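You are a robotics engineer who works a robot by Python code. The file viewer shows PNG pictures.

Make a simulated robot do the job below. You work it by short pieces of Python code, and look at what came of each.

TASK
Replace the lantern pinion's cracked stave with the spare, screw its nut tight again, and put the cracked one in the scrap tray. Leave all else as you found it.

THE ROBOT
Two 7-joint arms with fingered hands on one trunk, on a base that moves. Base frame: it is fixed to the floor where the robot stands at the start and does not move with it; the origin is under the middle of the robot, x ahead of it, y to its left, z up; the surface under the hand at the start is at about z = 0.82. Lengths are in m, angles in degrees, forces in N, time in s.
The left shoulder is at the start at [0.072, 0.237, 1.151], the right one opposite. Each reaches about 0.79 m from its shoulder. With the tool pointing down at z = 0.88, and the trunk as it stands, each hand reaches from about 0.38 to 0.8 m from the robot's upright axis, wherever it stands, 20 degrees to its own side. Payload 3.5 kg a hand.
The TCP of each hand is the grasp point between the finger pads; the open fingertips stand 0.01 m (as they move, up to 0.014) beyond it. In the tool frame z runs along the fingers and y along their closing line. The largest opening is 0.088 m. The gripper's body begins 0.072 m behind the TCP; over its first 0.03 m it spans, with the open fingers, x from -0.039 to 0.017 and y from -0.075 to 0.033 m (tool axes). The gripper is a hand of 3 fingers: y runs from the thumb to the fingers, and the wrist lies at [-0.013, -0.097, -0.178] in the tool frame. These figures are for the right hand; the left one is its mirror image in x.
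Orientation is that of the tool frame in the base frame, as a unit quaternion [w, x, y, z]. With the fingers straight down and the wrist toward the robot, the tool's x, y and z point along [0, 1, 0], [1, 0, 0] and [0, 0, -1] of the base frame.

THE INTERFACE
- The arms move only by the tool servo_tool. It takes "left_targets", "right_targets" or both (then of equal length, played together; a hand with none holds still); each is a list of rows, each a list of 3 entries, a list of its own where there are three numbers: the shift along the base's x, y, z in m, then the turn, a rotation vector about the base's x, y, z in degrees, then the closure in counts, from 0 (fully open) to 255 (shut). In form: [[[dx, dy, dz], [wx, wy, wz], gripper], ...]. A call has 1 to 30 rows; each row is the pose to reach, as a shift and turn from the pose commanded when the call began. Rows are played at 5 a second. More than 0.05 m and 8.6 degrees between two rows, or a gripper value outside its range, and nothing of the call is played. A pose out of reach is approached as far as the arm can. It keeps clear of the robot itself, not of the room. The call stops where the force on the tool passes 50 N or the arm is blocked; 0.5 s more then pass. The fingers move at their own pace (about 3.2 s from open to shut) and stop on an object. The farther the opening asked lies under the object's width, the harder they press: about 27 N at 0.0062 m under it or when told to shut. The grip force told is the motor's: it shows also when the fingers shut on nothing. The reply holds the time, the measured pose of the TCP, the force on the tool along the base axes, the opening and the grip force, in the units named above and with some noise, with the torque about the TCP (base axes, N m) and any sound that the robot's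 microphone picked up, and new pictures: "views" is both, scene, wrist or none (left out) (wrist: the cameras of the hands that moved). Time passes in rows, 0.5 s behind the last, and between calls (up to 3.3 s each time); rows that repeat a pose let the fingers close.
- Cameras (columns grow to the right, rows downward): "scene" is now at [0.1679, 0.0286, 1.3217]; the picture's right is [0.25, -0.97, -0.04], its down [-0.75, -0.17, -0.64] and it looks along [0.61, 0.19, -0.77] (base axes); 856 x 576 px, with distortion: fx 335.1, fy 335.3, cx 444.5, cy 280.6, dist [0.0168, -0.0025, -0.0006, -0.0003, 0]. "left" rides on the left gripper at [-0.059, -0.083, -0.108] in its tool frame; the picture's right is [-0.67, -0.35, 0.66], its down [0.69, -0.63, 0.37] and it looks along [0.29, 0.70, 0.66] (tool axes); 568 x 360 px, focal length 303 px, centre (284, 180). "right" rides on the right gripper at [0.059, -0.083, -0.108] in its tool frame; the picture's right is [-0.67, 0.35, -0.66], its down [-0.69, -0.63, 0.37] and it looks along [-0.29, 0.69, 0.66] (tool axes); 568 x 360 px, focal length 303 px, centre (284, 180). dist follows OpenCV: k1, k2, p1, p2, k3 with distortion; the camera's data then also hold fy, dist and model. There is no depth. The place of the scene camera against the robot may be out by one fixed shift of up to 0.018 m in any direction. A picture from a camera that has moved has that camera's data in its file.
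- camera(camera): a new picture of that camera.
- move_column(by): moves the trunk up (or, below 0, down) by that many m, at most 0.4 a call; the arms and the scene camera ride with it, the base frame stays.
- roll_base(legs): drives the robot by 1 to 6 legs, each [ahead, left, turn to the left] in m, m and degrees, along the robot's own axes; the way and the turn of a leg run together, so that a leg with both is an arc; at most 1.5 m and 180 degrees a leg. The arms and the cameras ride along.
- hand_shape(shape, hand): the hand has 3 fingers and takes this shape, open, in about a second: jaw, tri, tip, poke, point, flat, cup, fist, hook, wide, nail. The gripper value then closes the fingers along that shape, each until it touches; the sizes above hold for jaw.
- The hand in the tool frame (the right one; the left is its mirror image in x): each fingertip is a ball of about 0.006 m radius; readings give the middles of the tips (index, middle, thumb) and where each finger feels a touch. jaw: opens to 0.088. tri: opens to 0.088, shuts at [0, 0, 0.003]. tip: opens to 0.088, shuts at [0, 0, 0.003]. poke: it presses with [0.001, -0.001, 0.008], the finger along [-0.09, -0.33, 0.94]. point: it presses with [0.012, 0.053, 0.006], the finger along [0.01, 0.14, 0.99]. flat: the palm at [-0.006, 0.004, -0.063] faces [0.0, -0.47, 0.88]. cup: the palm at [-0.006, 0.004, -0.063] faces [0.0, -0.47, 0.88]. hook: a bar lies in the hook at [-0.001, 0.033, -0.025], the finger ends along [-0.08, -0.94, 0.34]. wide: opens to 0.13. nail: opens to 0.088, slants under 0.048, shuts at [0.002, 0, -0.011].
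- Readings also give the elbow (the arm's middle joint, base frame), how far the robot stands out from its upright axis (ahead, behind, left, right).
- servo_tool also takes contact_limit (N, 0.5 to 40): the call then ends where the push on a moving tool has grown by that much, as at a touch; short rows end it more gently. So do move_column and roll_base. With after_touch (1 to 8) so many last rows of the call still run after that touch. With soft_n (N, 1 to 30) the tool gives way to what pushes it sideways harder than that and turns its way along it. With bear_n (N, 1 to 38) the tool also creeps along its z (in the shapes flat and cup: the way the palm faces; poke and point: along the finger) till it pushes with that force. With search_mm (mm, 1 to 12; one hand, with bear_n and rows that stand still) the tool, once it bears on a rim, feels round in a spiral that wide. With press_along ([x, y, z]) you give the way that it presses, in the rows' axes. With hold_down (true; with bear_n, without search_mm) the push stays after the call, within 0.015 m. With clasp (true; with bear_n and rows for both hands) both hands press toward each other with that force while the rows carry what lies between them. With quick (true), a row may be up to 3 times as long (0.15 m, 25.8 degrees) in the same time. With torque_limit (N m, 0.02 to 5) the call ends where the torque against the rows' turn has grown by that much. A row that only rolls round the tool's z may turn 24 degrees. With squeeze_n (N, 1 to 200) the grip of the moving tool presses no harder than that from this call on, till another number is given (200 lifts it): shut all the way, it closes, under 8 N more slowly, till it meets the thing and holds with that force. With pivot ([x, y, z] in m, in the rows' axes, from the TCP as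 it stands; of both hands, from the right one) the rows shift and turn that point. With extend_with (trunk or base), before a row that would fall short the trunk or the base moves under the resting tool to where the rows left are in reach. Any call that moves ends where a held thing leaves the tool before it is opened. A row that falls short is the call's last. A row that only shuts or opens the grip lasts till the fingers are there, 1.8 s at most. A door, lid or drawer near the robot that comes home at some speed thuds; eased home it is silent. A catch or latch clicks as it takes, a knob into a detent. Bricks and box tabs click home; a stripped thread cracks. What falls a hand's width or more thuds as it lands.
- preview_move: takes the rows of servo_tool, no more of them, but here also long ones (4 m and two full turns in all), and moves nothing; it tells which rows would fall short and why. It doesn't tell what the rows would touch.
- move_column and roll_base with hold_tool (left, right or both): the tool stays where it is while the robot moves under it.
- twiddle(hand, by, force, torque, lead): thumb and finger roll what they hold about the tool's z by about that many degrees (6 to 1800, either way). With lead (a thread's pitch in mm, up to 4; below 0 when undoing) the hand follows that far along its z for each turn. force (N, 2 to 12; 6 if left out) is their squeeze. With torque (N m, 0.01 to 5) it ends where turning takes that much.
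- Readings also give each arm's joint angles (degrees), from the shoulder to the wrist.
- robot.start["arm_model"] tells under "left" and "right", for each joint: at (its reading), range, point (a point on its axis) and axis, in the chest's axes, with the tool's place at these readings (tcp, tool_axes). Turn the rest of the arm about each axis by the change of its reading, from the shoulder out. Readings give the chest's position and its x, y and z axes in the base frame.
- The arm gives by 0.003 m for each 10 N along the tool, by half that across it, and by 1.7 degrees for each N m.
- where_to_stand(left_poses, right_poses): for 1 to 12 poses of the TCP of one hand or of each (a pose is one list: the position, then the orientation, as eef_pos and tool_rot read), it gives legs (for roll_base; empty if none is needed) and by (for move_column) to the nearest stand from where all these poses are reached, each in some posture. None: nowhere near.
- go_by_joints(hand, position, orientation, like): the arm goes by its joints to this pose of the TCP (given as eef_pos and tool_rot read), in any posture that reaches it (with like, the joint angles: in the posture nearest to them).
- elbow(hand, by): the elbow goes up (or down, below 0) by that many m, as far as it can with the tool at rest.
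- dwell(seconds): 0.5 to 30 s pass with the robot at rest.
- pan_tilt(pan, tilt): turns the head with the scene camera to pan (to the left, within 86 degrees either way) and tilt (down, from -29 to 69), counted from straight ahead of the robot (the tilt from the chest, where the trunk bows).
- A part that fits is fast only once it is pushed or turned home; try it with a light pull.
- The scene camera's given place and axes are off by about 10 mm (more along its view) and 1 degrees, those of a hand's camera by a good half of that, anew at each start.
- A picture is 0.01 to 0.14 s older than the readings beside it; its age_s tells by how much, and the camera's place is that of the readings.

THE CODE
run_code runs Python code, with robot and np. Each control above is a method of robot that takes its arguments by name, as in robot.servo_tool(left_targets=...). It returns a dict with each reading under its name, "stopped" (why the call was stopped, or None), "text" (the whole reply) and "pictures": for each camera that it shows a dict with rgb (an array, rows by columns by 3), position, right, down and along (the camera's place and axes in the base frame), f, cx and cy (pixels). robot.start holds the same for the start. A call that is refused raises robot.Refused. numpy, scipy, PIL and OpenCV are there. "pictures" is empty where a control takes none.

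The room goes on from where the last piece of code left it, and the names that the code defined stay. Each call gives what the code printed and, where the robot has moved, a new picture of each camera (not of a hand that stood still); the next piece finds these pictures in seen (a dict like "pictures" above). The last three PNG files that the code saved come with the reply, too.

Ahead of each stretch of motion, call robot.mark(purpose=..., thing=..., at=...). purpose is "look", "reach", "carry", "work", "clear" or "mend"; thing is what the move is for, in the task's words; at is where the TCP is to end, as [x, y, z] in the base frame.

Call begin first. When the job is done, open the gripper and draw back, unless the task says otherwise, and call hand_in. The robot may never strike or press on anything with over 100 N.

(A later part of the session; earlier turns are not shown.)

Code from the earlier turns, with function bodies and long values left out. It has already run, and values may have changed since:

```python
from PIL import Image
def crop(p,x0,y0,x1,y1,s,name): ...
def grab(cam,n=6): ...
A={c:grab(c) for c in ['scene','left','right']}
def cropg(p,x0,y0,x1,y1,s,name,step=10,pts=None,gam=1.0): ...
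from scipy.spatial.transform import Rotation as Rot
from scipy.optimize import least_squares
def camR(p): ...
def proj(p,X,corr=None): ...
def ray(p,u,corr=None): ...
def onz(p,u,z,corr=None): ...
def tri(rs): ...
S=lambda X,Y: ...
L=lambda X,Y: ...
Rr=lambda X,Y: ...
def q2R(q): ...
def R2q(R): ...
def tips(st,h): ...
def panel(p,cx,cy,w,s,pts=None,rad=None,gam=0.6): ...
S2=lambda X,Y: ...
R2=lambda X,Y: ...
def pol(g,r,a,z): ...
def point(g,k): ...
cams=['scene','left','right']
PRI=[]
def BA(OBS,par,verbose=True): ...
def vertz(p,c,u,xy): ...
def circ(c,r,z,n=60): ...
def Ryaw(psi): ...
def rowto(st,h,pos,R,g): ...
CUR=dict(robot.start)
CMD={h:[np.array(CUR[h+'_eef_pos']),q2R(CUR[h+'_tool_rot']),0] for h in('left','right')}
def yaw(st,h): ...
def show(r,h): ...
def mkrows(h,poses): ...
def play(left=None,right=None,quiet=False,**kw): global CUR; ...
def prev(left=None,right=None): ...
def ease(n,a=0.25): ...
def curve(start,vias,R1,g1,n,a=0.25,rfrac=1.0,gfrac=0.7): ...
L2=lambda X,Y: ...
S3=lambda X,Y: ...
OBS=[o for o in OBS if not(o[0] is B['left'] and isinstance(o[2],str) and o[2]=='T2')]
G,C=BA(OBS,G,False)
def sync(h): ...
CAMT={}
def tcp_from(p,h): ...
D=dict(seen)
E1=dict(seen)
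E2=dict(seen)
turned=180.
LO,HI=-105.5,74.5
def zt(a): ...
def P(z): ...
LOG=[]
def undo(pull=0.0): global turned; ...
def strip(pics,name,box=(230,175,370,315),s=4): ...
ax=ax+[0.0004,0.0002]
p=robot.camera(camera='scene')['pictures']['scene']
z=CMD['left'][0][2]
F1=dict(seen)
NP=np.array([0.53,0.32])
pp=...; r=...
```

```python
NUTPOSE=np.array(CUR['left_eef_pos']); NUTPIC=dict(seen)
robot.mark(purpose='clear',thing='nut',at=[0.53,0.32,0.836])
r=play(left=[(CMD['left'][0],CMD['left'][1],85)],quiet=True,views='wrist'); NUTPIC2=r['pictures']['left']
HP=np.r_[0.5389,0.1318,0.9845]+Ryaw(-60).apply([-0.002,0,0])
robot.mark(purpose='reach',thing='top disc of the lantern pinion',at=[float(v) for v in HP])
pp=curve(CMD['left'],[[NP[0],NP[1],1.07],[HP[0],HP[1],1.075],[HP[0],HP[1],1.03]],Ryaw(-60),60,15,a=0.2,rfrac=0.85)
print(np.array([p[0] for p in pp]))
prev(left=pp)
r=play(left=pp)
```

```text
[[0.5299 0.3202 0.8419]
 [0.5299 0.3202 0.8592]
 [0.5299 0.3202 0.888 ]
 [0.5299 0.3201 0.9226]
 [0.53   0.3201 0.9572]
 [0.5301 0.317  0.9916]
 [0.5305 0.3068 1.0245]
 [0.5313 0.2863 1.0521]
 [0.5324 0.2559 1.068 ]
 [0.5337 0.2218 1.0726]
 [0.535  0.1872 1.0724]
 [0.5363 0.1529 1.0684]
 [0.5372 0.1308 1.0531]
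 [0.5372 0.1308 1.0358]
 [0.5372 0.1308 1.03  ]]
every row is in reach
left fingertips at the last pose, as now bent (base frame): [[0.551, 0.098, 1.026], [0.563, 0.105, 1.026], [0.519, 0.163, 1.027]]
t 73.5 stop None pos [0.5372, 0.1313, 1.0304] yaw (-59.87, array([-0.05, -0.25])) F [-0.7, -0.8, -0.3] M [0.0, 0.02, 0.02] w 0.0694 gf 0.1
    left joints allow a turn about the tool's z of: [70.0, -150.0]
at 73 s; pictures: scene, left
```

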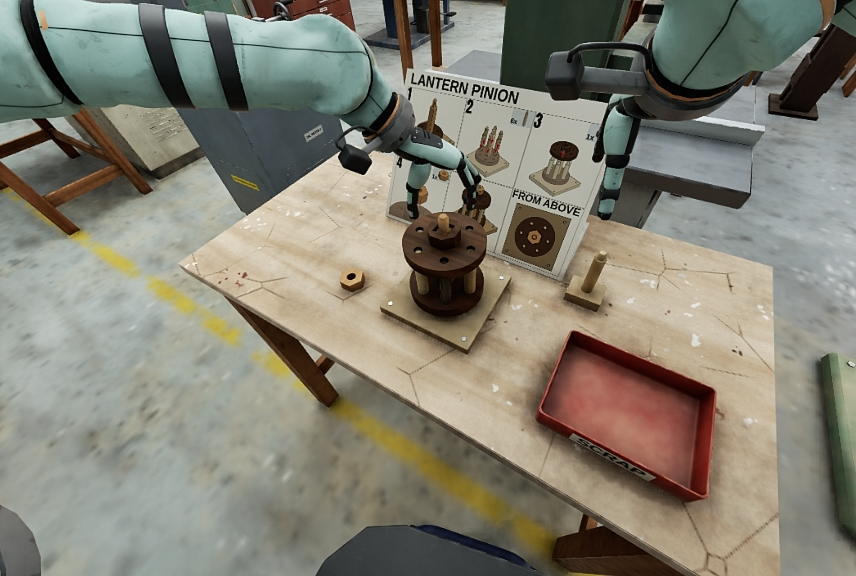

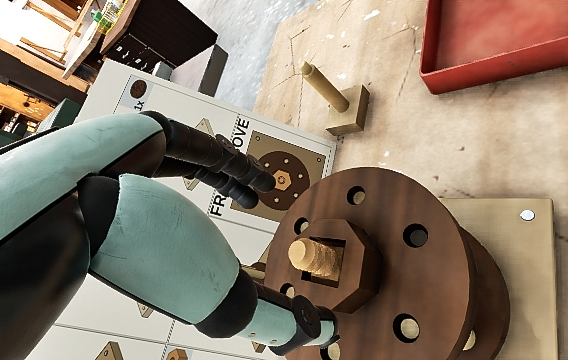

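```python
H1=dict(seen)
keys=['H%d'%i for i in range(6)]+['Sn','Cn','Sp','Sh','Sb','B0','B1','B2','T0']
u=proj(H1['left'],np.array([point(G,k) for k in keys]),C['left']); print(dict(zip(keys,u.round(1))))
cropg(H1['left'],270,160,568,360,5,'a.png',gam=0.7,pts=u,step=0)
cropg(H1['left'],285,50,385,145,10,'b.png',gam=1,pts=u,step=0)
u=proj(E1['left'],np.array([point(G,k) for k in keys]),C['left']); print(dict(zip(keys,u.round(1))))
cropg(E1['left'],325,0,425,105,10,'c.png',gam=1,pts=u,step=0)
```

```text
{'H0': array([415.4, 236.5]), 'H1': array([355.8, 196.1]), 'H2': array([301.1, 226.9]), 'H3': array([286.6, 293.9]), 'H4': array([329.6, 352.6]), 'H5': array([405.9, 329.4]), 'Sn': array([528. , 215.6]), 'Cn': array([551.7, 200. ]), 'Sp': array([301.6,  64.2]), 'Sh': array([308.3,  71. ]), 'Sb': array([344. , 107.3]), 'B0': array([355.7, 123.5]), 'B1': array([362.9,  84.6]), 'B2': array([325.4, 129.1]), 'T0': array([363.2, 131. ])}
{'H0': array([411. , 245.5]), 'H1': array([358.2, 182.5]), 'H2': array([294.9, 202.5]), 'H3': array([266.1, 268.9]), 'H4': array([293.2, 340.5]), 'H5': array([374. , 342.9]), 'Sn': array([561.5, 234.9]), 'Cn': array([597.1, 223. ]), 'Sp': array([340.7,  10.8]), 'Sh': array([347.4,  20.1]), 'Sb': array([382.6,  68.8]), 'B0': array([391.1,  90.1]), 'B1': array([410.1,  44.6]), 'B2': array([356.7,  90.9]), 'T0': array([398.3,  99.7])}
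at 73 s; pictures: a.png, b.png, c.png
```

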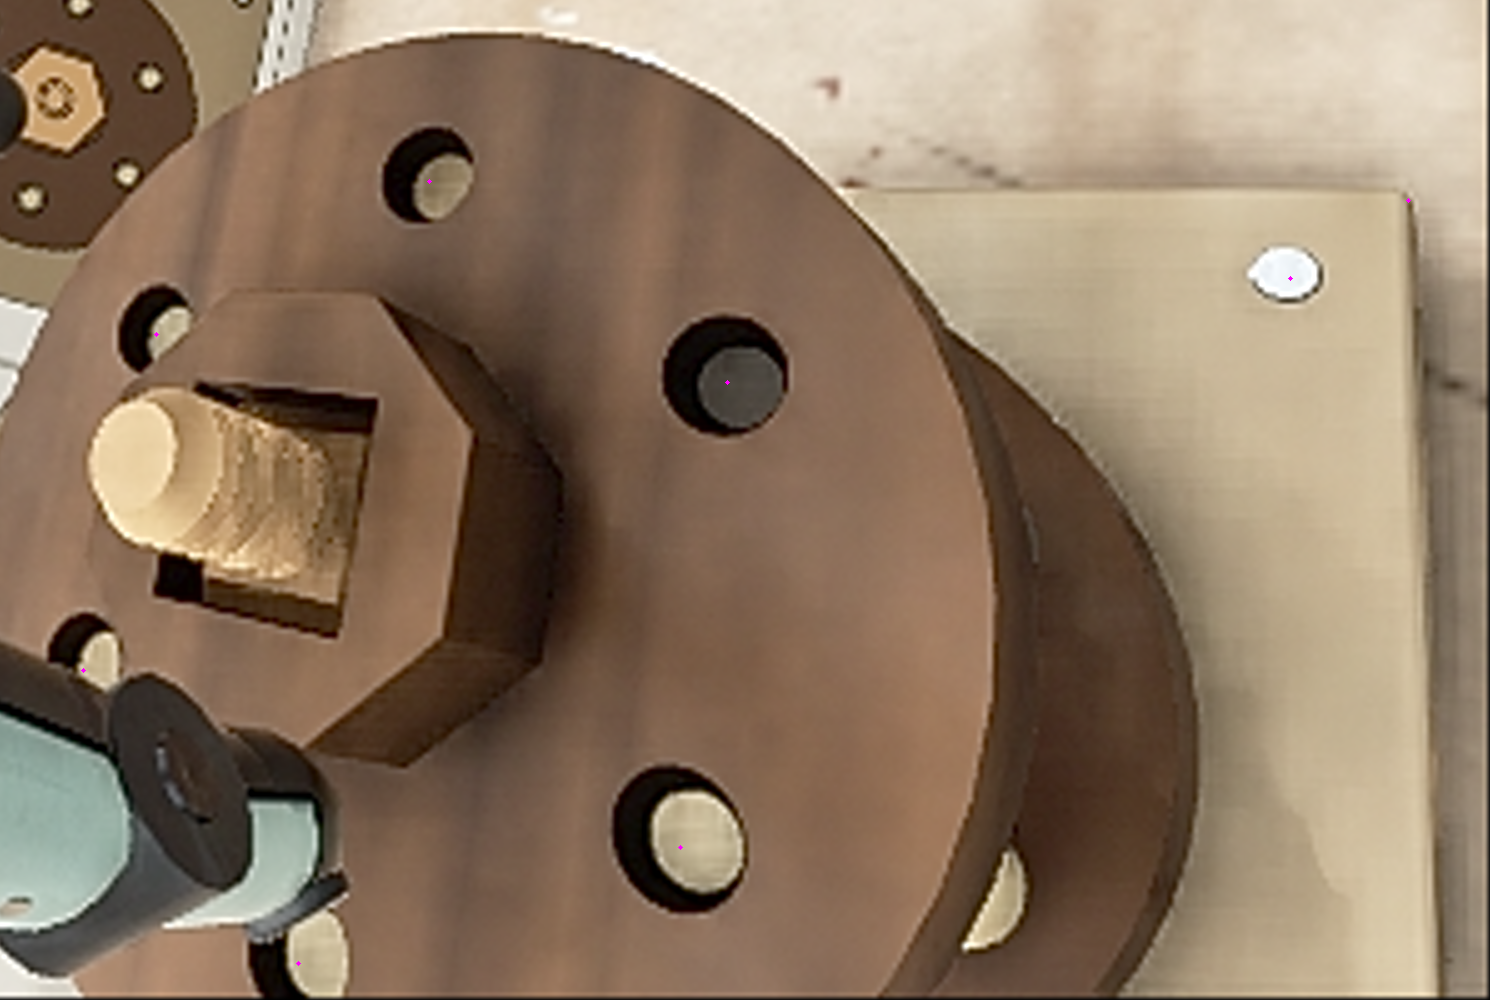

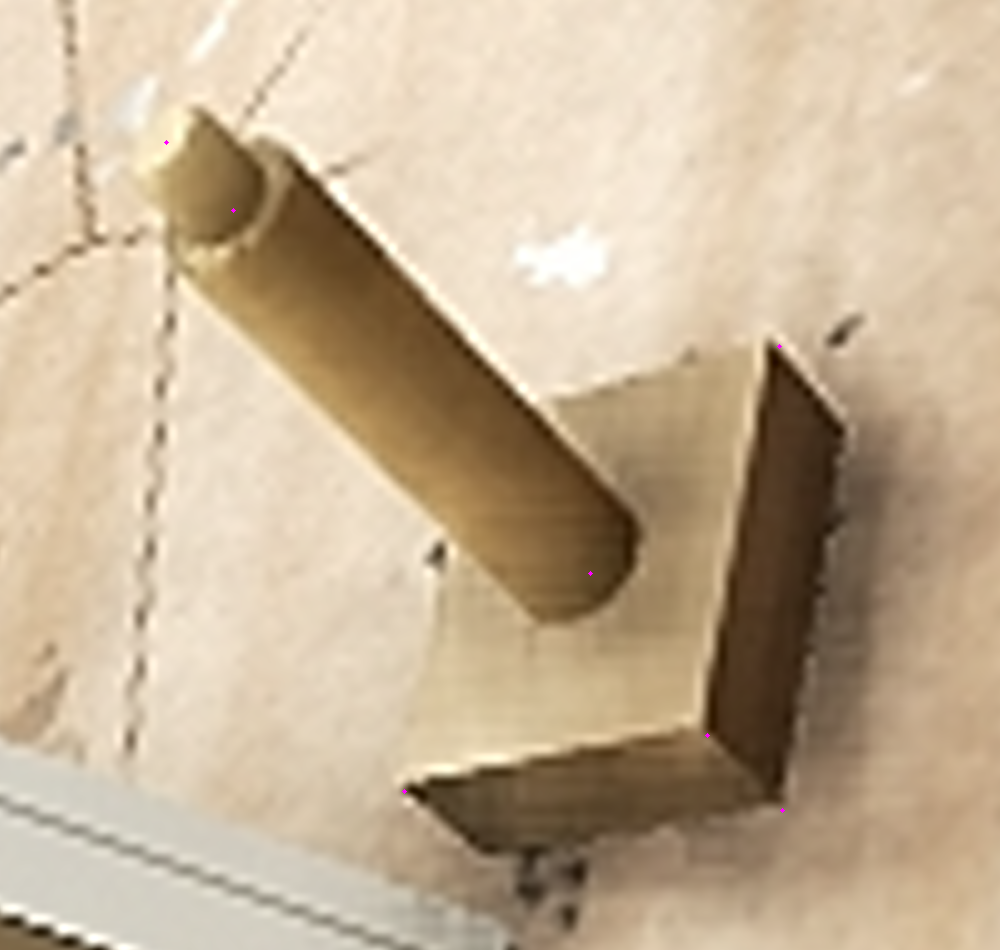

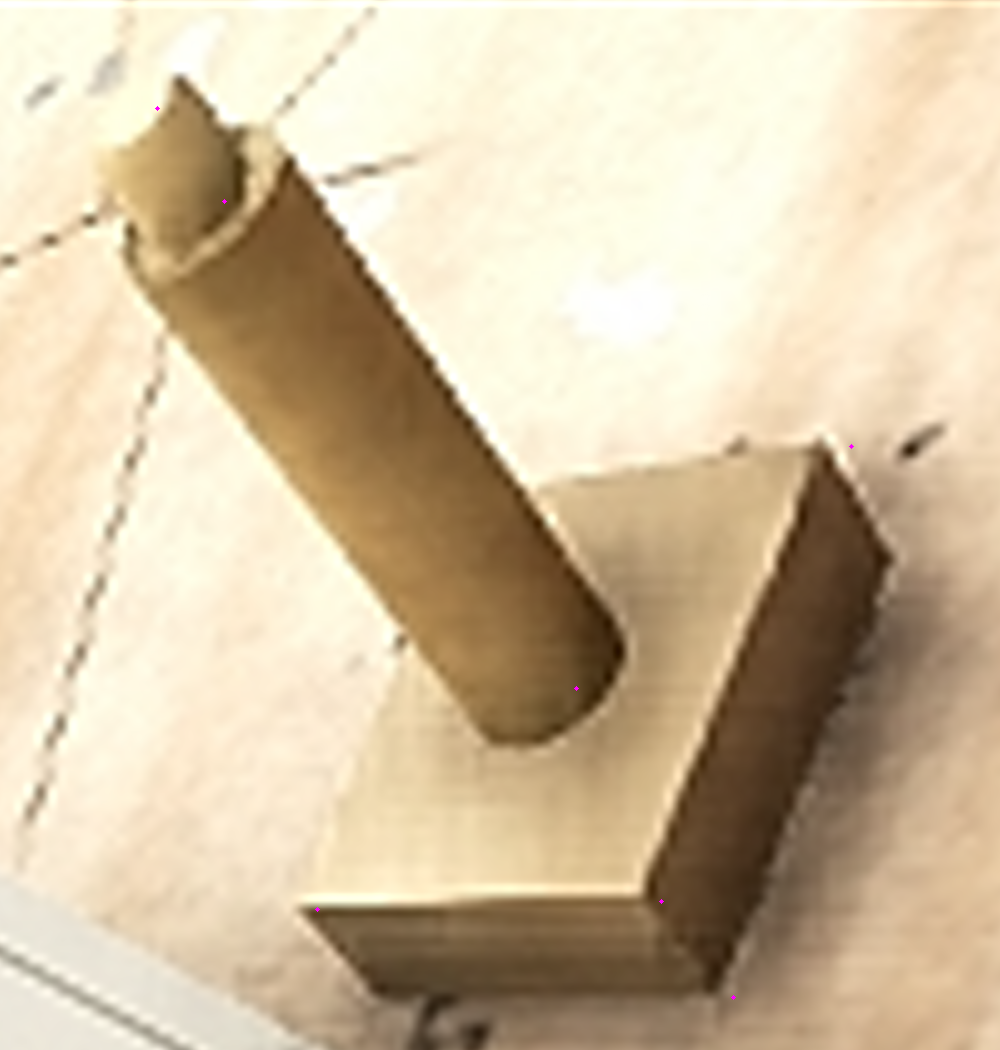

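```python
def addobs(p,c,x0,y0,s,d,sg=0.5):
    for k,u in d.items(): OBS.append((p,c,k,(x0+u[0]/s,y0+u[1]/s),sg))
addobs(D['left'],'left',220,160,5,{'H0':(675,106),'H5':(940,419),'H4':(756,908),'H3':(353,899),'N0':(447,501),'N1':(442,221),'N2':(273,158),'N3':(118,319),'Sn':(1012,54)})
addobs(E1['left'],'left',220,160,5,{'H1':(681,108),'H0':(945,420),'H5':(763,909),'H4':(361,899)})
addobs(E2['left'],'left',220,160,5,{'H3':(695,101),'H2':(961,412),'H1':(779,899),'H0':(374,891)})
addobs(H1['left'],'left',270,160,5,{'H1':(428,175),'H0':(726,375),'H5':(680,839),'Sn':(1287,273),'Cn':(1405,191)})
addobs(H1['left'],'left',285,50,10,{'Sp':(165,137),'Sh':(228,203),'B0':(706,725),'B1':(770,338),'B2':(398,785),'T0':(779,802),'T1':(846,428),'T2':(843,331)})
addobs(E1['left'],'left',325,0,10,{'Sp':(136,115),'Sh':(204,203),'B0':(645,892),'B1':(820,437),'B2':(298,905),'T0':(716,992),'T1':(895,557),'T2':(920,443)})
def BA(OBS,par,verbose=True):
    global VC
    names=list(par); views=[]; 
    for o in OBS:
        if not any(o[0] is v[0] for v in views): views.append((o[0],o[1]))
    grp=[[o for o in OBS if o[0] is v[0]] for v in views]; nv=len(views); n0=18+6*nv
    def un(x): return dict(zip(names,x[n0:])),{c:x[6*i:6*i+6] for i,c in enumerate(cams)},x[18:n0].reshape(nv,6)
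    def res(x):
        g,C,V=un(x); r=[]
        for (p,c),os_,v in zip(views,grp,V):
            r+=list(((proj(p,np.array([point(g,o[2]) for o in os_]),C[c]+v)-np.array([o[3] for o in os_]))/np.array([[o[4]] for o in os_])).ravel())
            r+=list(v[:3]/.0006)+list(v[3:]/.002)
        r+=list(C['scene'][:3]/.012)+list(C['scene'][3:]/.015)
        for c in cams[1:]: r+=list(C[c][:3]/.004)+list(C[c][3:]/.008)
        for k,v,s in PRI: r.append(((k(g) if callable(k) else g[k])-v)/s)
        return np.array(r)
    x0=np.r_[np.concatenate([C[c] for c in cams]),np.zeros(6*nv),[par[n] for n in names]]
    s=least_squares(res,x0,x_scale='jac',loss='soft_l1',f_scale=2,max_nfev=30); g,Cn,V=un(s.x)
    sd=np.sqrt(np.diag(np.linalg.pinv(s.jac.T@s.jac)))[n0:]
    if verbose:
        print({n:(round(float(g[n]),4),round(float(e),4)) for n,e in zip(names,sd) if n[0] not in 'BT'}); print(Cn)
        for (p,c),os_,v in zip(views,grp,V):
            for o in os_:
                e=proj(p,point(g,o[2]),Cn[c]+v)[0]-o[3]
                if np.abs(e).max()>2.5*o[4]: print('big',c,o[2],o[3],e)
        print('rms',np.sqrt(np.mean(s.fun**2)))
    return g,Cn
PRI=[(lambda g:g['zn']-0.0185-g['zt'],1.0062-0.8358,0.001)]
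G,C=BA(OBS,G)
Lh=lambda X,Y:(270+X/5,160+Y/5)
for u in [(377,399),(337,638),(153,592),(195,381),(376,294),(472,430),(443,637),(232,291)]:
    X=onz(H1['left'],Lh(*u),G['zn']-.0185,C['left']); d=X[:2]-[G['cx'],G['cy']]; print(X,np.hypot(*d),np.degrees(np.arctan2(d[1],d[0]))%360)
```

```text
{'cx': (0.5396, 0.0003), 'cy': (0.1312, 0.0003), 'zd': (0.9678, 0.0007), 'rh': (0.0461, 0.0002), 'ah': (195.0575, 0.1856), 'zn': (1.0097, 0.0006), 'rn': (0.0242, 0.0001), 'an': (104.6484, 0.2555), 'zp': (0.8359, 0.0012), 'rs': (0.1062, 0.0004), 'rc': (0.1262, 0.0004), 'ap': (120.1516, 0.1858), 'zs': (0.8392, 0.0012), 'sx': (0.5987, 0.0009), 'sy': (-0.1129, 0.0008), 'sz': (0.9349, 0.001), 'szh': (0.9223, 0.001), 'zb': (0.8413, 0.0012), 'zt': (0.8208, 0.0011)}
{'scene': array([ 0.0136, -0.0065, -0.0036,  0.0004,  0.011 ,  0.0102]), 'left': array([ 0.0046,  0.0006,  0.006 , -0.0042, -0.005 , -0.0028]), 'right': array([-0.0009, -0.0007,  0.005 , -0.0013,  0.0031,  0.001 ])}
big scene T2 (609.5454545454545, 304.9090909090909) [-0.0716  4.789 ]
big right T2 (215.45454545454544, 291.54545454545456) [-4.3728  6.7936]
big left T2 (417.0, 44.3) [-10.1126  -0.6457]
big left T2 (369.3, 83.1) [-8.6394  0.6733]
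rms 1.8775549840771546
[0.5239 0.1222 0.9912] 0.018165518972225826 209.66655481164696
[0.5302 0.146  0.9912] 0.017540895019346858 122.56428565788966
[0.5539 0.1394 0.9912] 0.01645072640363284 29.763759848465913
[0.5478 0.1159 0.9912] 0.01731855786654374 298.23704600117213
[0.5231 0.1105 0.9912] 0.026442809907937154 231.39843646480477
[0.5133 0.1272 0.9912] 0.026646978908663688 188.60512198456468
[0.5183 0.1467 0.9912] 0.026365675203251962 143.91651897506156
[0.5423 0.1059 0.9912] 0.025395378990010396 276.0160271415911
at 73 s; pictures: none, as the robot has not moved
```

```python
OBS=[o for o in OBS if not(o[1]=='left' and isinstance(o[2],str) and o[2]=='T2')]
G,C=BA(OBS,G)
ax=np.array([G['cx'],G['cy']])
HP=np.r_[0.5393,0.1315,0.9835]+Ryaw(-60).apply([-0.002,0,0])
pp=curve(CMD['left'],[HP],Ryaw(-60),72,5)+[(HP,Ryaw(-60),165)]
r=play(left=pp,squeeze_n=25)
r=robot.dwell(seconds=0.5); CUR=r; show(r,'left'); print(HP)
```

```text
{'cx': (0.5396, 0.0003), 'cy': (0.1312, 0.0003), 'zd': (0.9679, 0.0007), 'rh': (0.0461, 0.0002), 'ah': (195.0079, 0.1855), 'zn': (1.0097, 0.0006), 'rn': (0.0242, 0.0001), 'an': (104.6067, 0.2552), 'zp': (0.8359, 0.0012), 'rs': (0.1062, 0.0004), 'rc': (0.1262, 0.0004), 'ap': (120.1191, 0.1859), 'zs': (0.8392, 0.0012), 'sx': (0.5986, 0.0009), 'sy': (-0.1129, 0.0008), 'sz': (0.9348, 0.001), 'szh': (0.9223, 0.001), 'zb': (0.8414, 0.0012), 'zt': (0.8208, 0.0011)}
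{'scene': array([ 0.0137, -0.0064, -0.0036,  0.0003,  0.0111,  0.0106]), 'left': array([ 0.0045,  0.0006,  0.0061, -0.0047, -0.0056, -0.0034]), 'right': array([-0.0008, -0.0006,  0.005 , -0.0018,  0.0031,  0.0015])}
rms 0.49165778542681426
t 76.0 stop None pos [0.5379, 0.1311, 0.9825] yaw (-59.87, array([-0.08, -0.14])) F [0.7, -1.2, 0.8] M [-0.02, 0.0, 0.0] w 0.0386 gf 24.9
    left_touch: [[-0.0039, 0.0245, 0.0032], [0.0102, 0.0235, 0.0026], [-0.0002, -0.0243, 0.0025]]
    left joints allow a turn about the tool's z of: [80.0, -20.0]
t 76.5 stop None pos [0.5379, 0.1311, 0.9826] yaw (-59.87, array([-0.08, -0.14])) F [0.4, -0.5, -0.1] M [0.0, -0.02, -0.01] w 0.0383 gf 24.9
    left_mean force: [-0.11, -0.17, 0.23]
    left_touch: [[-0.0036, 0.0239, 0.0024], [0.0099, 0.0241, 0.0037], [-0.0001, -0.0239, 0.0029]]
    right_mean force: [0.33, -0.28, 0.43]
[0.5376 0.1305 0.9835]
at 77 s; pictures: scene, left
```

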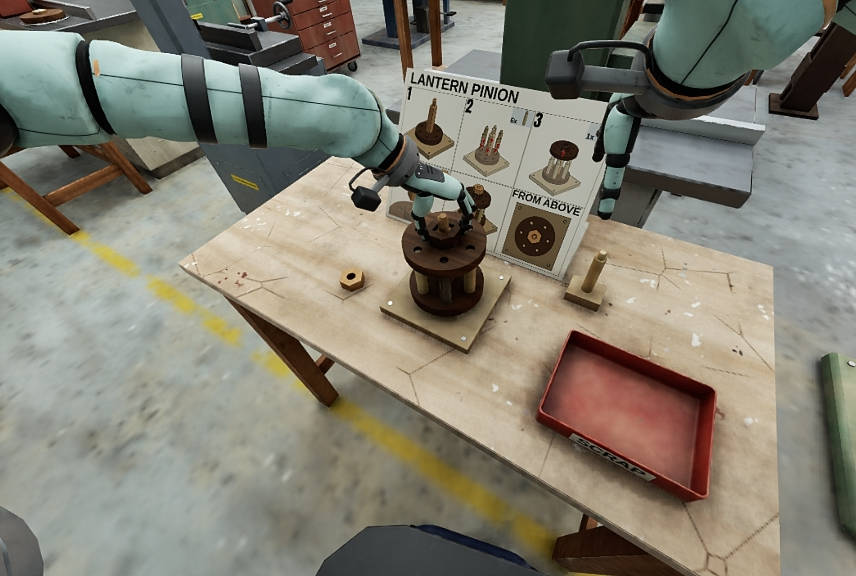

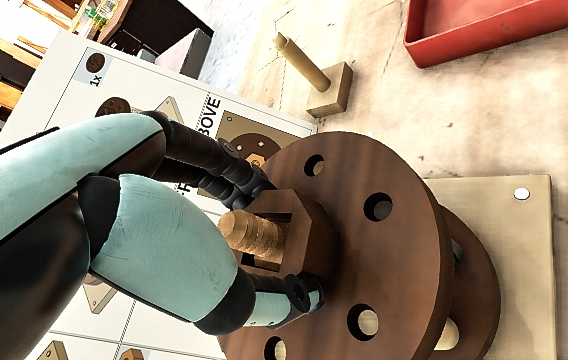

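```python
K0=dict(seen); stK0=CUR
robot.mark(purpose='carry',thing='top disc of the lantern pinion',at=[float(HP[0]),float(HP[1]),1.065])
pp=[(HP+[0,0,d],Ryaw(-60),165) for d in (0.001,0.003,0.006,0.009,0.013,0.017,0.022)]
r=play(left=pp,contact_limit=15)
```

```text
t 78.4 stop None pos [0.5375, 0.1322, 1.0056] yaw (-59.87, array([-0.05, -0.25])) F [-0.1, 0.9, -1.0] M [0.01, -0.01, -0.01] w 0.0379 gf 24.6
    left_touch: [[-0.0041, 0.0236, 0.0032], [0.0089, 0.0244, 0.0027], [0.0, -0.0235, 0.0028]]
    left joints allow a turn about the tool's z of: [70.0, -150.0]
at 78 s; pictures: scene, left
```

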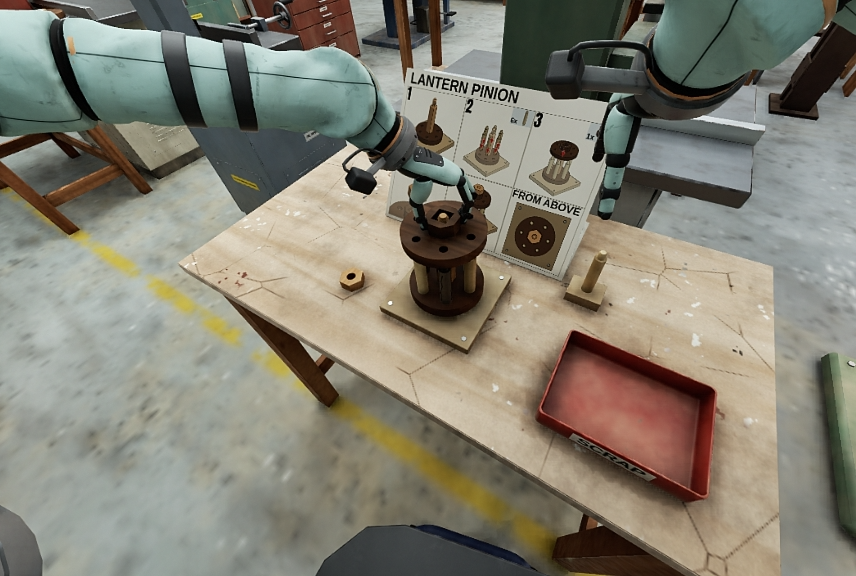

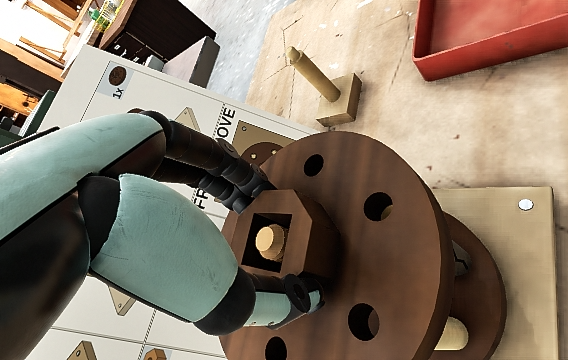

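```python
K1=dict(seen)
HOLE=pol(G,G['rh'],G['ah'],G['zd']-0.096); print(HOLE)
def fakecam(h,pos,R):
    p=dict(A[h]); p['position']=np.array(pos)+R.apply(CAMT[h][0]); M=(R*CAMT[h][1]).as_matrix(); p['right'],p['down'],p['along']=M.T; return p
for hp in [(0.54,0.33,1.07),(0.50,0.33,1.07),(0.47,0.33,1.07),(0.47,0.36,1.07),(0.47,0.33,1.0)]:
    print(hp,proj(fakecam('left',hp,Ryaw(-60)),np.array([HOLE,HOLE+[0,0,.1]]),C['left']).round(0).tolist())
HOLD=np.array([0.48,0.34,1.065])
def Rt(psi,tilt): return Ryaw(psi)*Rot.from_euler('y',tilt,degrees=True)
for psi,tilt in [(45,0),(60,0),(75,0),(90,0),(105,0),(90,-20),(105,-20),(105,-30),(-45,0),(-60,0),(-75,0)]:
    R=Rt(psi,tilt)
    lp=[(HP+[0,0,.08],Ryaw(-60),165),(HOLD,Ryaw(-60),165)]+[(HOLD,Ryaw(-60),165)]*3
    c=CMD['right']
    rp=[tuple(c),tuple(c),(np.r_[HOLE[:2],1.02],R,130),(np.r_[HOLE[:2],0.97],R,130),(np.r_[HOLE[:2],0.935],R,130)]
    t=robot.preview_move(left_targets=mkrows('left',lp),right_targets=mkrows('right',rp))['text']
    print(psi,tilt,R.apply([0,0,1]),t.split('\n')[0])
```

```text
[0.4951 0.1192 0.8719]
(0.54, 0.33, 1.07) [[432.0, 92.0], [396.0, 31.0]]
(0.5, 0.33, 1.07) [[397.0, 107.0], [356.0, 54.0]]
(0.47, 0.33, 1.07) [[374.0, 117.0], [331.0, 69.0]]
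(0.47, 0.36, 1.07) [[372.0, 99.0], [330.0, 49.0]]
(0.47, 0.33, 1.0) [[346.0, 85.0], [288.0, 21.0]]
45 0 [ 0.  0. -1.] every row is in reach
60 0 [ 0.  0. -1.] every row is in reach
75 0 [ 0.  0. -1.] right hand would fall short: row 3, 4, 5 (row 3: joint 7 at its end (1 is at the shoulder); short by 0.04 m and 15.0 degrees; another posture of the arm reaches the last pose; with extend_with the robot looks for a place from which the rows are in reach)
90 0 [ 0.  0. -1.] right hand would fall short: row 3, 4, 5 (row 3: joint 7 at its end (1 is at the shoulder); short by 0.071 m and 32.0 degrees; another posture of the arm reaches the last pose; with extend_with the robot looks for a place from which the rows are in reach)
105 0 [ 0.  0. -1.] right hand would fall short: row 3, 4, 5 (row 3: joint 7 at its end (1 is at the shoulder); short by 0.092 m and 48.0 degrees; another posture of the arm reaches the last pose; with extend_with the robot looks for a place from which the rows are in reach)
90 -20 [ 0.342  -0.     -0.9397] right hand would fall short: row 3, 4, 5 (row 3: joint 7 at its end (1 is at the shoulder); short by 0.031 m and 14.0 degrees; another posture of the arm reaches the last pose; with extend_with the robot looks for a place from which the rows are in reach)
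105 -20 [ 0.3304  0.0885 -0.9397] right hand would fall short: row 3, 4, 5 (row 3: joint 7 at its end (1 is at the shoulder); short by 0.056 m and 31.0 degrees; another posture of the arm reaches the last pose; with extend_with the robot looks for a place from which the rows are in reach)
105 -30 [ 0.483   0.1294 -0.866 ] every row is in reach
-45 0 [ 0.  0. -1.] every row is in reach
-60 0 [ 0.  0. -1.] right hand would fall short: row 3, 4, 5 (row 3: the arm would meet the robot's body; short by 0.018 m and 5.0 degrees; no clear posture reaches the last pose from here; it does with the base 0.1 m ahead and 0.0 to the left; it does with the tool turned by [26.0, 15.0, 0.0] degrees about the base axes; with extend_with the robot looks for a place from which the rows are in reach)
-75 0 [ 0.  0. -1.] right hand would fall short: row 3, 4, 5 (row 3: the arm would meet the robot's body; short by 0.035 m and 13.0 degrees; no clear posture reaches the last pose from here; it does with the base 0.071 m ahead and 0.071 to the left; it does with the tool turned by [26.0, -15.0, 0.0] degrees about the base axes; with extend_with the robot looks for a place from which the rows are in reach)
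at 78 s; pictures: scene
```

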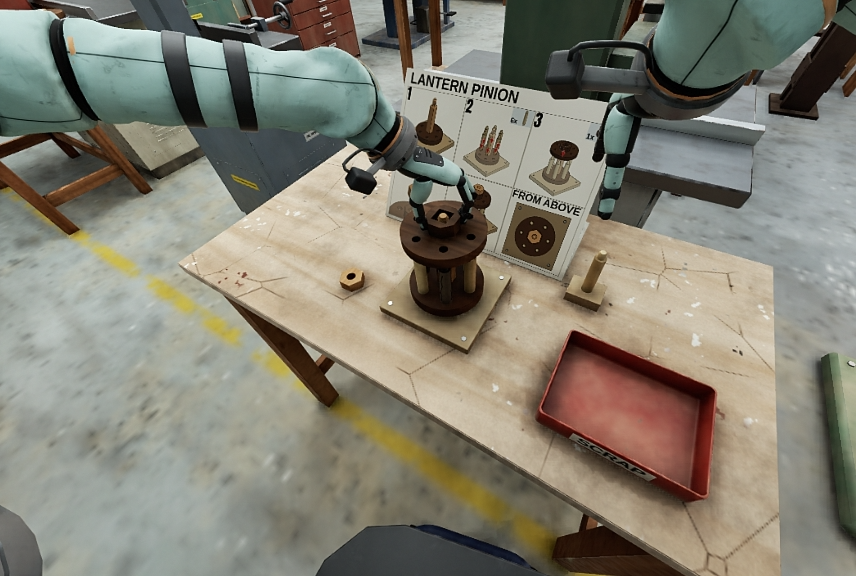

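```python
AM=robot.start['arm_model']
def fk(h,q,st=None):
    st=st or CUR; m=AM[h]; R=np.eye(3); t=np.zeros(3); pts=[]
    for i in range(7):
        p=np.array(m['point'][i]); Ri=Rot.from_rotvec(np.array(m['axis'][i])*np.radians(q[i]-m['at'][i])).as_matrix()
        pts.append(R@p+t); t=t+R@(p-Ri@p); R=R@Ri
    Cx=np.array(st['chest axes']).T; c=np.array(st['chest position'])
    return c+Cx@(R@np.array(m['tcp'])+t),Cx@R@np.array(m['tool_axes']).T,np.array([c+Cx@p for p in pts])
print(fk('right',CUR['right_joint angles'])[:2],CUR['right_eef_pos'],CUR['right_joint angles'])
def ik(h,pos,R,q0):
    rg=np.array(AM[h]['range'])
    def f(q):
        p,M,_=fk(h,q); return np.r_[(p-pos)*1000,(Rot.from_matrix(M)*R.inv()).as_rotvec(degrees=True)*3,(q-q0)*0.002]
    s=least_squares(f,np.clip(q0,rg[:,0]+1,rg[:,1]-1),bounds=(rg[:,0],rg[:,1]),max_nfev=60); return s.x,np.linalg.norm(s.fun[:6])
rng=np.random.default_rng(0); rg=np.array(AM['right']['range'])
for psi in (75,90,105):
    print(psi)
    for i in range(10):
        q,e=ik('right',np.r_[HOLE[:2],0.94],Ryaw(psi),np.array(CUR['right_joint angles']) if i==0 else rng.uniform(rg[:,0],rg[:,1]))
        if e<1: print(q.round(0),fk('right',q)[2][3])
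```

```text
(array([ 0.5038, -0.0559,  1.1217]), array([[-0.001 ,  0.9999, -0.0002],
       [ 1.    ,  0.001 , -0.0006],
       [-0.0006, -0.0002, -0.9999]])) [0.5061, -0.0547, 1.1173] [116.3, 53.3, -78.4, 107.8, -132.3, 99.9, -129.1]
75
[ 139.    5. -147.   81.   51.   30.   78.] [ 0.3058 -0.0972  1.3105]
[  83.   22.  -61.   82. -124.   71.  158.] [ 0.3718 -0.241   1.0871]
[  85.   23.  -65.   82. -120.   68.  160.] [ 0.3743 -0.2432  1.0989]
[ 135.   11. -139.   81. -135.  -23.  -77.] [ 0.3222 -0.1245  1.3059]
[ 135.   10. -140.   81. -131.  -24.  -79.] [ 0.3199 -0.1205  1.3069]
90
[ 74.  11. -41.  74.  99. -93.  -0.] [ 0.3527 -0.2043  1.0338]
[103.  25. -91.  74. -72.  48. 135.] [ 0.3787 -0.2249  1.1867]
[  63.  -13.   -7.   73.   79. -124.   -1.] [ 0.2966 -0.1174  0.9823]
[  64.  -10.  -11.   73.   81. -121.   -0.] [ 0.3026 -0.1273  0.9836]
[  67.    1.  -25.   73.   90. -108.    1.] [ 0.3289 -0.169   1.0001]
105
[ 126.   11. -135.   64. -145.  -53.  -79.] [ 0.3451 -0.1335  1.263 ]
[ 122.   14. -126.   64.   -7.   51.   81.] [ 0.3546 -0.1521  1.2527]
[ 70. -23.  14.  63. 148. 139.  58.] [ 0.2866 -0.0728  1.0092]
[ 89.  18. -65.  64. 127. -78. -25.] [ 0.3753 -0.2114  1.1098]
at 78 s; pictures: none, as the robot has not moved
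```

```python
pD,RD=tcp_from(D['left'],'left'); Sd=lambda X,Y:(395+X/10,170+Y/10)
J={}
for n,us,ul in [('iD',(665,450),L2(170,105)),('mD',(770,410),L2(55,200)),('tI',(285,370),L2(330,650)),('tM',(255,230),(228,298))]:
    X,e=tri([ray(D['scene'],Sd(*us),C['scene']),ray(D['left'],ul,C['left'])]); J[n]=RD.inv().apply(X-pD)*[-1,1,1]; print(n,J[n],np.array(e))
def seg(a,b,r0,r1,n=8): return [(np.array(a)+(np.array(b)-a)*t,r0+(r1-r0)*t) for t in np.linspace(0,1,n)]
HM=seg([.005,.024,.003],J['iD'],.0065,.009)+seg([-.009,.024,.003],J['mD'],.0065,.009)+seg([0,-.024,.003],J['tI'],.007,.01)+seg(J['tI'],J['tM'],.01,.011)+seg(J['iD'],[.01,.02,-.065],.009,.011)+seg(J['mD'],[-.014,.025,-.065],.009,.011)+seg([-.025,-.06,-.09],[-.025,.02,-.075],.015,.015)
def clear(pos,R):
    out={'arbor':1,'stud':1,'H1':1,'H5':1}
    def cyl(X,c,r,ztop): return np.hypot(max(0,np.linalg.norm(X[:2]-c)-r),max(0,X[2]-ztop))
    for q,r in HM:
        X=pos+R.apply(q); d=Rot.from_euler('z',-30,degrees=True).apply(X-np.r_[ax,0])
        out['arbor']=min(out['arbor'],np.linalg.norm([max(0,abs(d[0])-.012),max(0,abs(d[1])-.012),max(0,X[2]-.987)])-r)
        out['stud']=min(out['stud'],cyl(X,ax,.0075,1.013)-r)
        for k in('H1','H5'):
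            c=point(G,k)[:2]; out[k]=min(out[k],cyl(X,c,.01,.953)-r,cyl(X,c,.006,.966)-r)
    return {k:round(v*1000,1) for k,v in out.items()}
for psi,tilt in [(60,-20),(60,-30),(70,-30),(80,-30),(90,-30),(105,-30),(105,0),(70,-40)]:
    R=Rt(psi,tilt); pos=np.r_[HOLE[:2],0.943]-R.apply([-.001,0,.003])
    rp=curve(CMD['right'],[pos+[-.01,-.02,.11],pos+[0,0,.06]],R,160,16)+[(pos+[0,0,.03],R,160),(pos,R,160)]
    lp=[(HP+[0,0,.08],Ryaw(-60),165)]+[(HOLD,Ryaw(-60),165)]*17
    q=np.array(CUR['right_joint angles'])
    for p_,R_,_ in rp: q,e=ik('right',p_,R_,q)
    print(psi,tilt,clear(pos,R),q.round(0),round(e,1),fk('right',q)[2][3],robot.preview_move(left_targets=mkrows('left',lp),right_targets=mkrows('right',rp))['text'].split('\n')[0][:130])
```

```text
iD [ 0.0018  0.0298 -0.0159] [0.007 0.007]
mD [-0.0176  0.037  -0.0122] [0.0064 0.0064]
tI [ 0.0012 -0.0301 -0.0142] [0.0006 0.0006]
tM [-0.0018 -0.0337 -0.0375] [0.0013 0.0013]
60 -20 {'arbor': np.float64(-0.2), 'stud': np.float64(6.1), 'H1': np.float64(30.0), 'H5': np.float64(-1.5)} [ 103.   23.  -88.   95. -144.   66. -157.] 0.0 [ 0.3785 -0.2171  1.1857] every row is in reach
60 -30 {'arbor': np.float64(1.8), 'stud': np.float64(9.6), 'H1': np.float64(30.0), 'H5': np.float64(-2.6)} [ 108.   20.  -93.   97. -152.   72. -152.] 0.0 [ 0.3744 -0.1945  1.2037] every row is in reach
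70 -30 {'arbor': np.float64(7.0), 'stud': np.float64(15.9), 'H1': np.float64(25.9), 'H5': np.float64(-1.2)} [ 105.   24.  -91.   99. -151.   64. -160.] 0.0 [ 0.3778 -0.2177  1.1934] every row is in reach
80 -30 {'arbor': np.float64(11.7), 'stud': np.float64(21.1), 'H1': np.float64(21.7), 'H5': np.float64(-5.6)} [ 104.   27.  -92.   99. -145.   53. -167.] 0.0 [ 0.3781 -0.2347  1.1939] every row is in reach
90 -30 {'arbor': np.float64(16.0), 'stud': np.float64(25.5), 'H1': np.float64(17.5), 'H5': np.float64(-5.9)} [ 113.   28. -103.   98. -134.   33. -165.] 0.0 [ 0.3708 -0.23    1.2355] every row is in reach
105 -30 {'arbor': np.float64(22.5), 'stud': np.float64(31.9), 'H1': np.float64(11.7), 'H5': np.float64(1.3)} [ 127.   24. -123.   94. -108.   -1. -170.] 0.0 [ 0.3475 -0.1907  1.2932] every row is in reach
105 0 {'arbor': np.float64(17.3), 'stud': np.float64(4.1), 'H1': np.float64(8.3), 'H5': np.float64(-7.9)} [ 131.    5. -147.   64. -124.  -58.  -87.] 0.0 [ 0.327  -0.1038  1.2762] right hand would fall short: row 9, 10, 11, 12, 13, 14, 15, 16, 17, 18 (row 9: joint 7 at its end (1 is at the shoulder); short by
70 -40 {'arbor': np.float64(8.2), 'stud': np.float64(17.7), 'H1': np.float64(25.8), 'H5': np.float64(-3.6)} [ 109.   21.  -98.  101. -162.   69. -153.] 0.0 [ 0.3736 -0.1956  1.2095] every row is in reach
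at 78 s; pictures: scene
```

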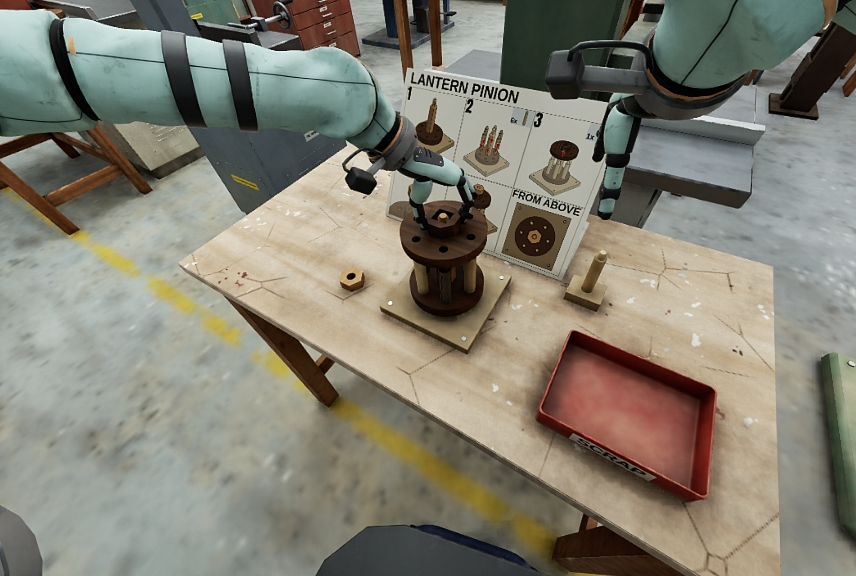

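```python
JJ={'iT':[.0045,.024,.003],'mT':[-.009,.0245,.003],'tT':[0,-.024,.0024],'iD':[.0065,.031,-.009],'mD':[-.011,.033,-.008],'iP':[.009,.036,-.028],'mP':[-.0135,.040,-.028],'iM':[.008,.019,-.058],'mM':[-.014,.021,-.058],'tI':J['tI'],'tM':J['tM']}
def drawhand(JJ):
    ims=[]
    for E in (D,E1,F1):
        p_,R_=tcp_from(E['left'],'left'); X=p_+R_.apply(np.array(list(JJ.values()))*[-1,1,1])
        cropg(E['scene'],395,160,490,245,6,'/tmp/t.bmp',gam=0.5,step=0,pts=proj(E['scene'],X,C['scene'])); ims.append(np.array(Image.open('/tmp/t.bmp')))
    Image.fromarray(np.hstack(ims)).save('a.png')
    cropg(F1['left'],100,90,340,345,4,'b.png',gam=0.5,step=0,pts=proj(F1['left'],X,C['left']))
drawhand(JJ)
```

```text
at 78 s; pictures: a.png, b.png
```

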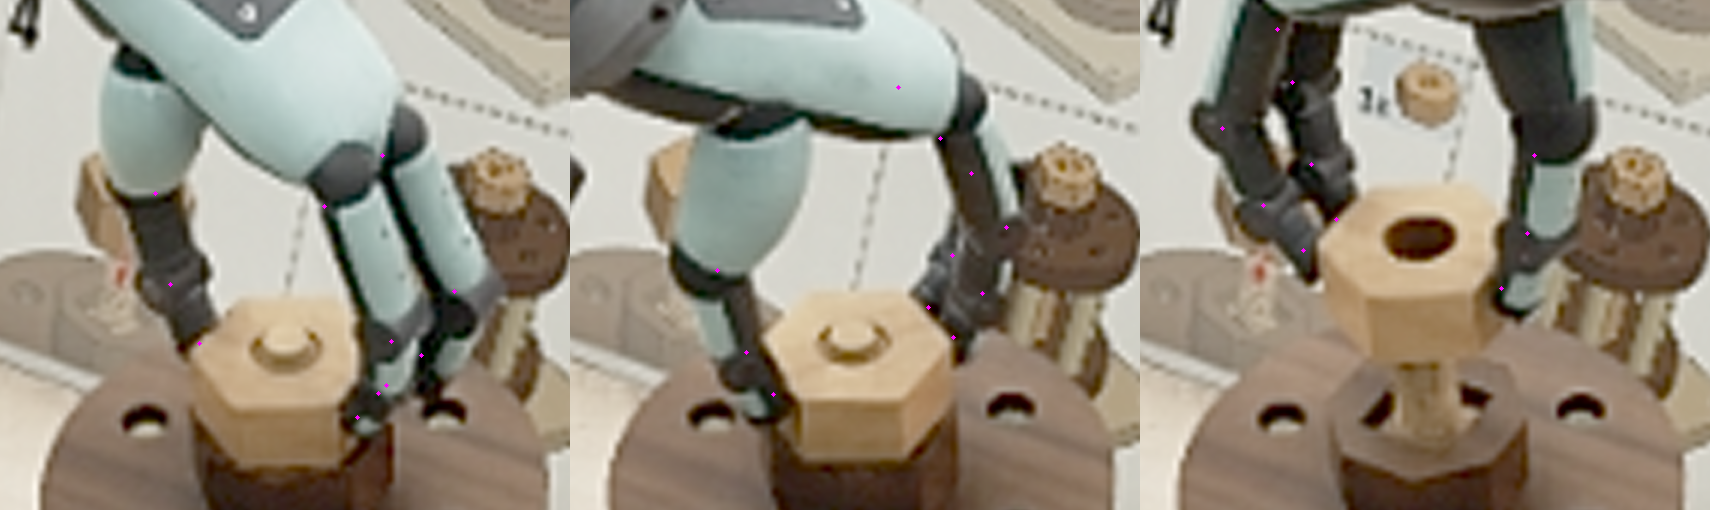

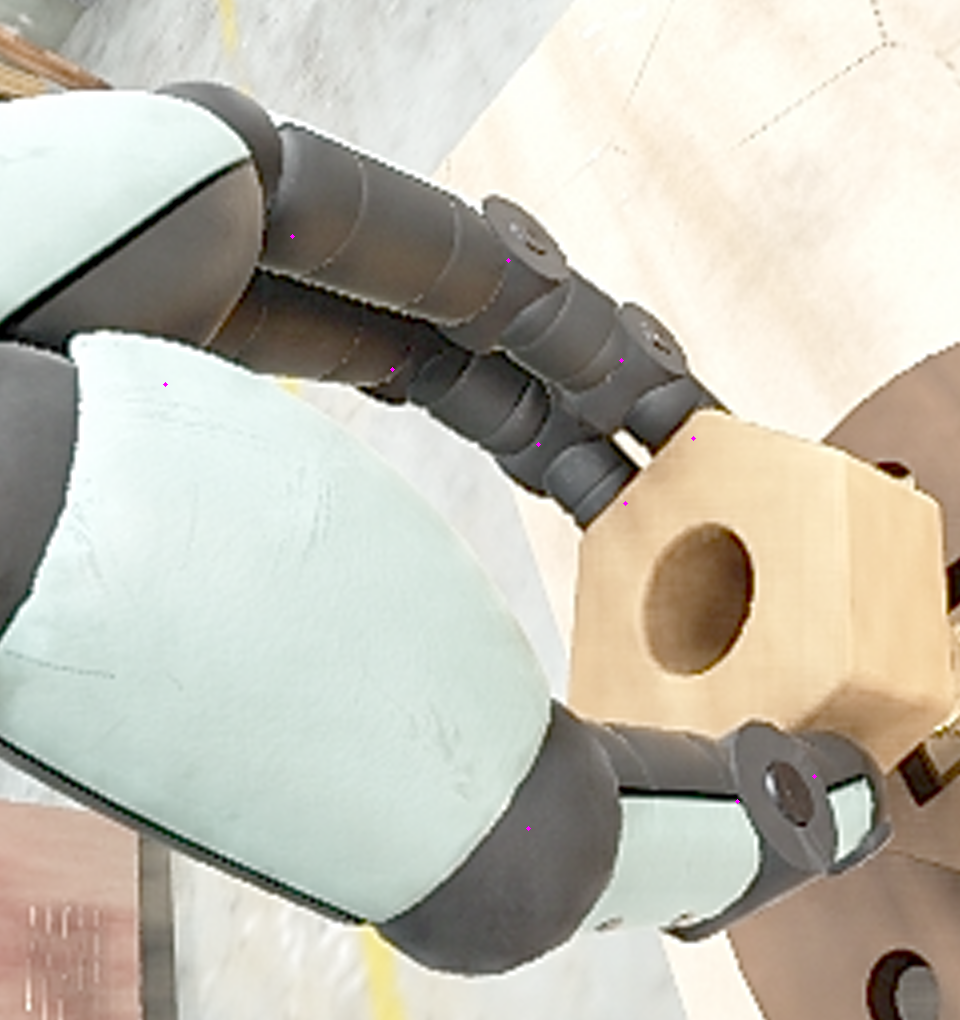

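```python
j={k:np.array(v,float) for k,v in JJ.items()}
for k in('iT','mT'): j[k][1]=.0215
j['tT'][1]=-.0215
HM=seg(j['iT'],j['iD'],.006,.008)+seg(j['mT'],j['mD'],.006,.008)+seg(j['iD'],j['iP'],.008,.009)+seg(j['mD'],j['mP'],.008,.009)+seg(j['iP'],j['iM'],.009,.01)+seg(j['mP'],j['mM'],.009,.01)+seg(j['tT'],j['tI'],.007,.009)+seg(j['tI'],j['tM'],.009,.011)+seg([-.025,-.06,-.09],[-.025,.02,-.075],.015,.015)
for psi,tilt in [(55,-30),(60,-20),(60,-30),(65,-30),(70,-20),(70,-30),(80,-30),(90,-30),(100,-30),(105,-30),(110,-30),(110,-40),(105,0),(120,0),(-45,0),(-30,0),(-30,15),(-45,15)]:
    R=Rt(psi,tilt); pos=np.r_[HOLE[:2],0.943]-R.apply([-.001,0,.003]); print(psi,tilt,{k:float(v) for k,v in clear(pos,R).items()})
```

```text
55 -30 {'arbor': 1.9, 'stud': 11.0, 'H1': 31.5, 'H5': -7.0}
60 -20 {'arbor': 2.6, 'stud': 11.5, 'H1': 29.7, 'H5': -5.1}
60 -30 {'arbor': 4.2, 'stud': 13.5, 'H1': 29.7, 'H5': -5.4}
65 -30 {'arbor': 6.3, 'stud': 15.8, 'H1': 27.8, 'H5': -3.4}
70 -20 {'arbor': 7.3, 'stud': 16.7, 'H1': 26.0, 'H5': -2.8}
70 -30 {'arbor': 8.3, 'stud': 17.7, 'H1': 26.0, 'H5': -4.6}
80 -30 {'arbor': 11.9, 'stud': 21.4, 'H1': 22.2, 'H5': -3.7}
90 -30 {'arbor': 15.8, 'stud': 25.3, 'H1': 18.5, 'H5': -1.6}
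100 -30 {'arbor': 19.8, 'stud': 29.2, 'H1': 15.0, 'H5': 1.6}
105 -30 {'arbor': 21.7, 'stud': 31.2, 'H1': 13.4, 'H5': 3.8}
110 -30 {'arbor': 23.6, 'stud': 33.1, 'H1': 11.8, 'H5': 6.2}
110 -40 {'arbor': 24.3, 'stud': 33.8, 'H1': 11.9, 'H5': 8.3}
105 0 {'arbor': 17.2, 'stud': 4.1, 'H1': 9.3, 'H5': -3.1}
120 0 {'arbor': 22.2, 'stud': 4.3, 'H1': 3.0, 'H5': 4.6}
-45 0 {'arbor': 6.2, 'stud': 13.4, 'H1': -1.4, 'H5': 20.0}
-30 0 {'arbor': -2.7, 'stud': 6.1, 'H1': -7.0, 'H5': 27.1}
-30 15 {'arbor': 5.3, 'stud': 13.0, 'H1': -7.2, 'H5': 27.7}
-45 15 {'arbor': 13.1, 'stud': 20.8, 'H1': -1.9, 'H5': 22.1}
at 78 s; pictures: none, as the robot has not moved
```

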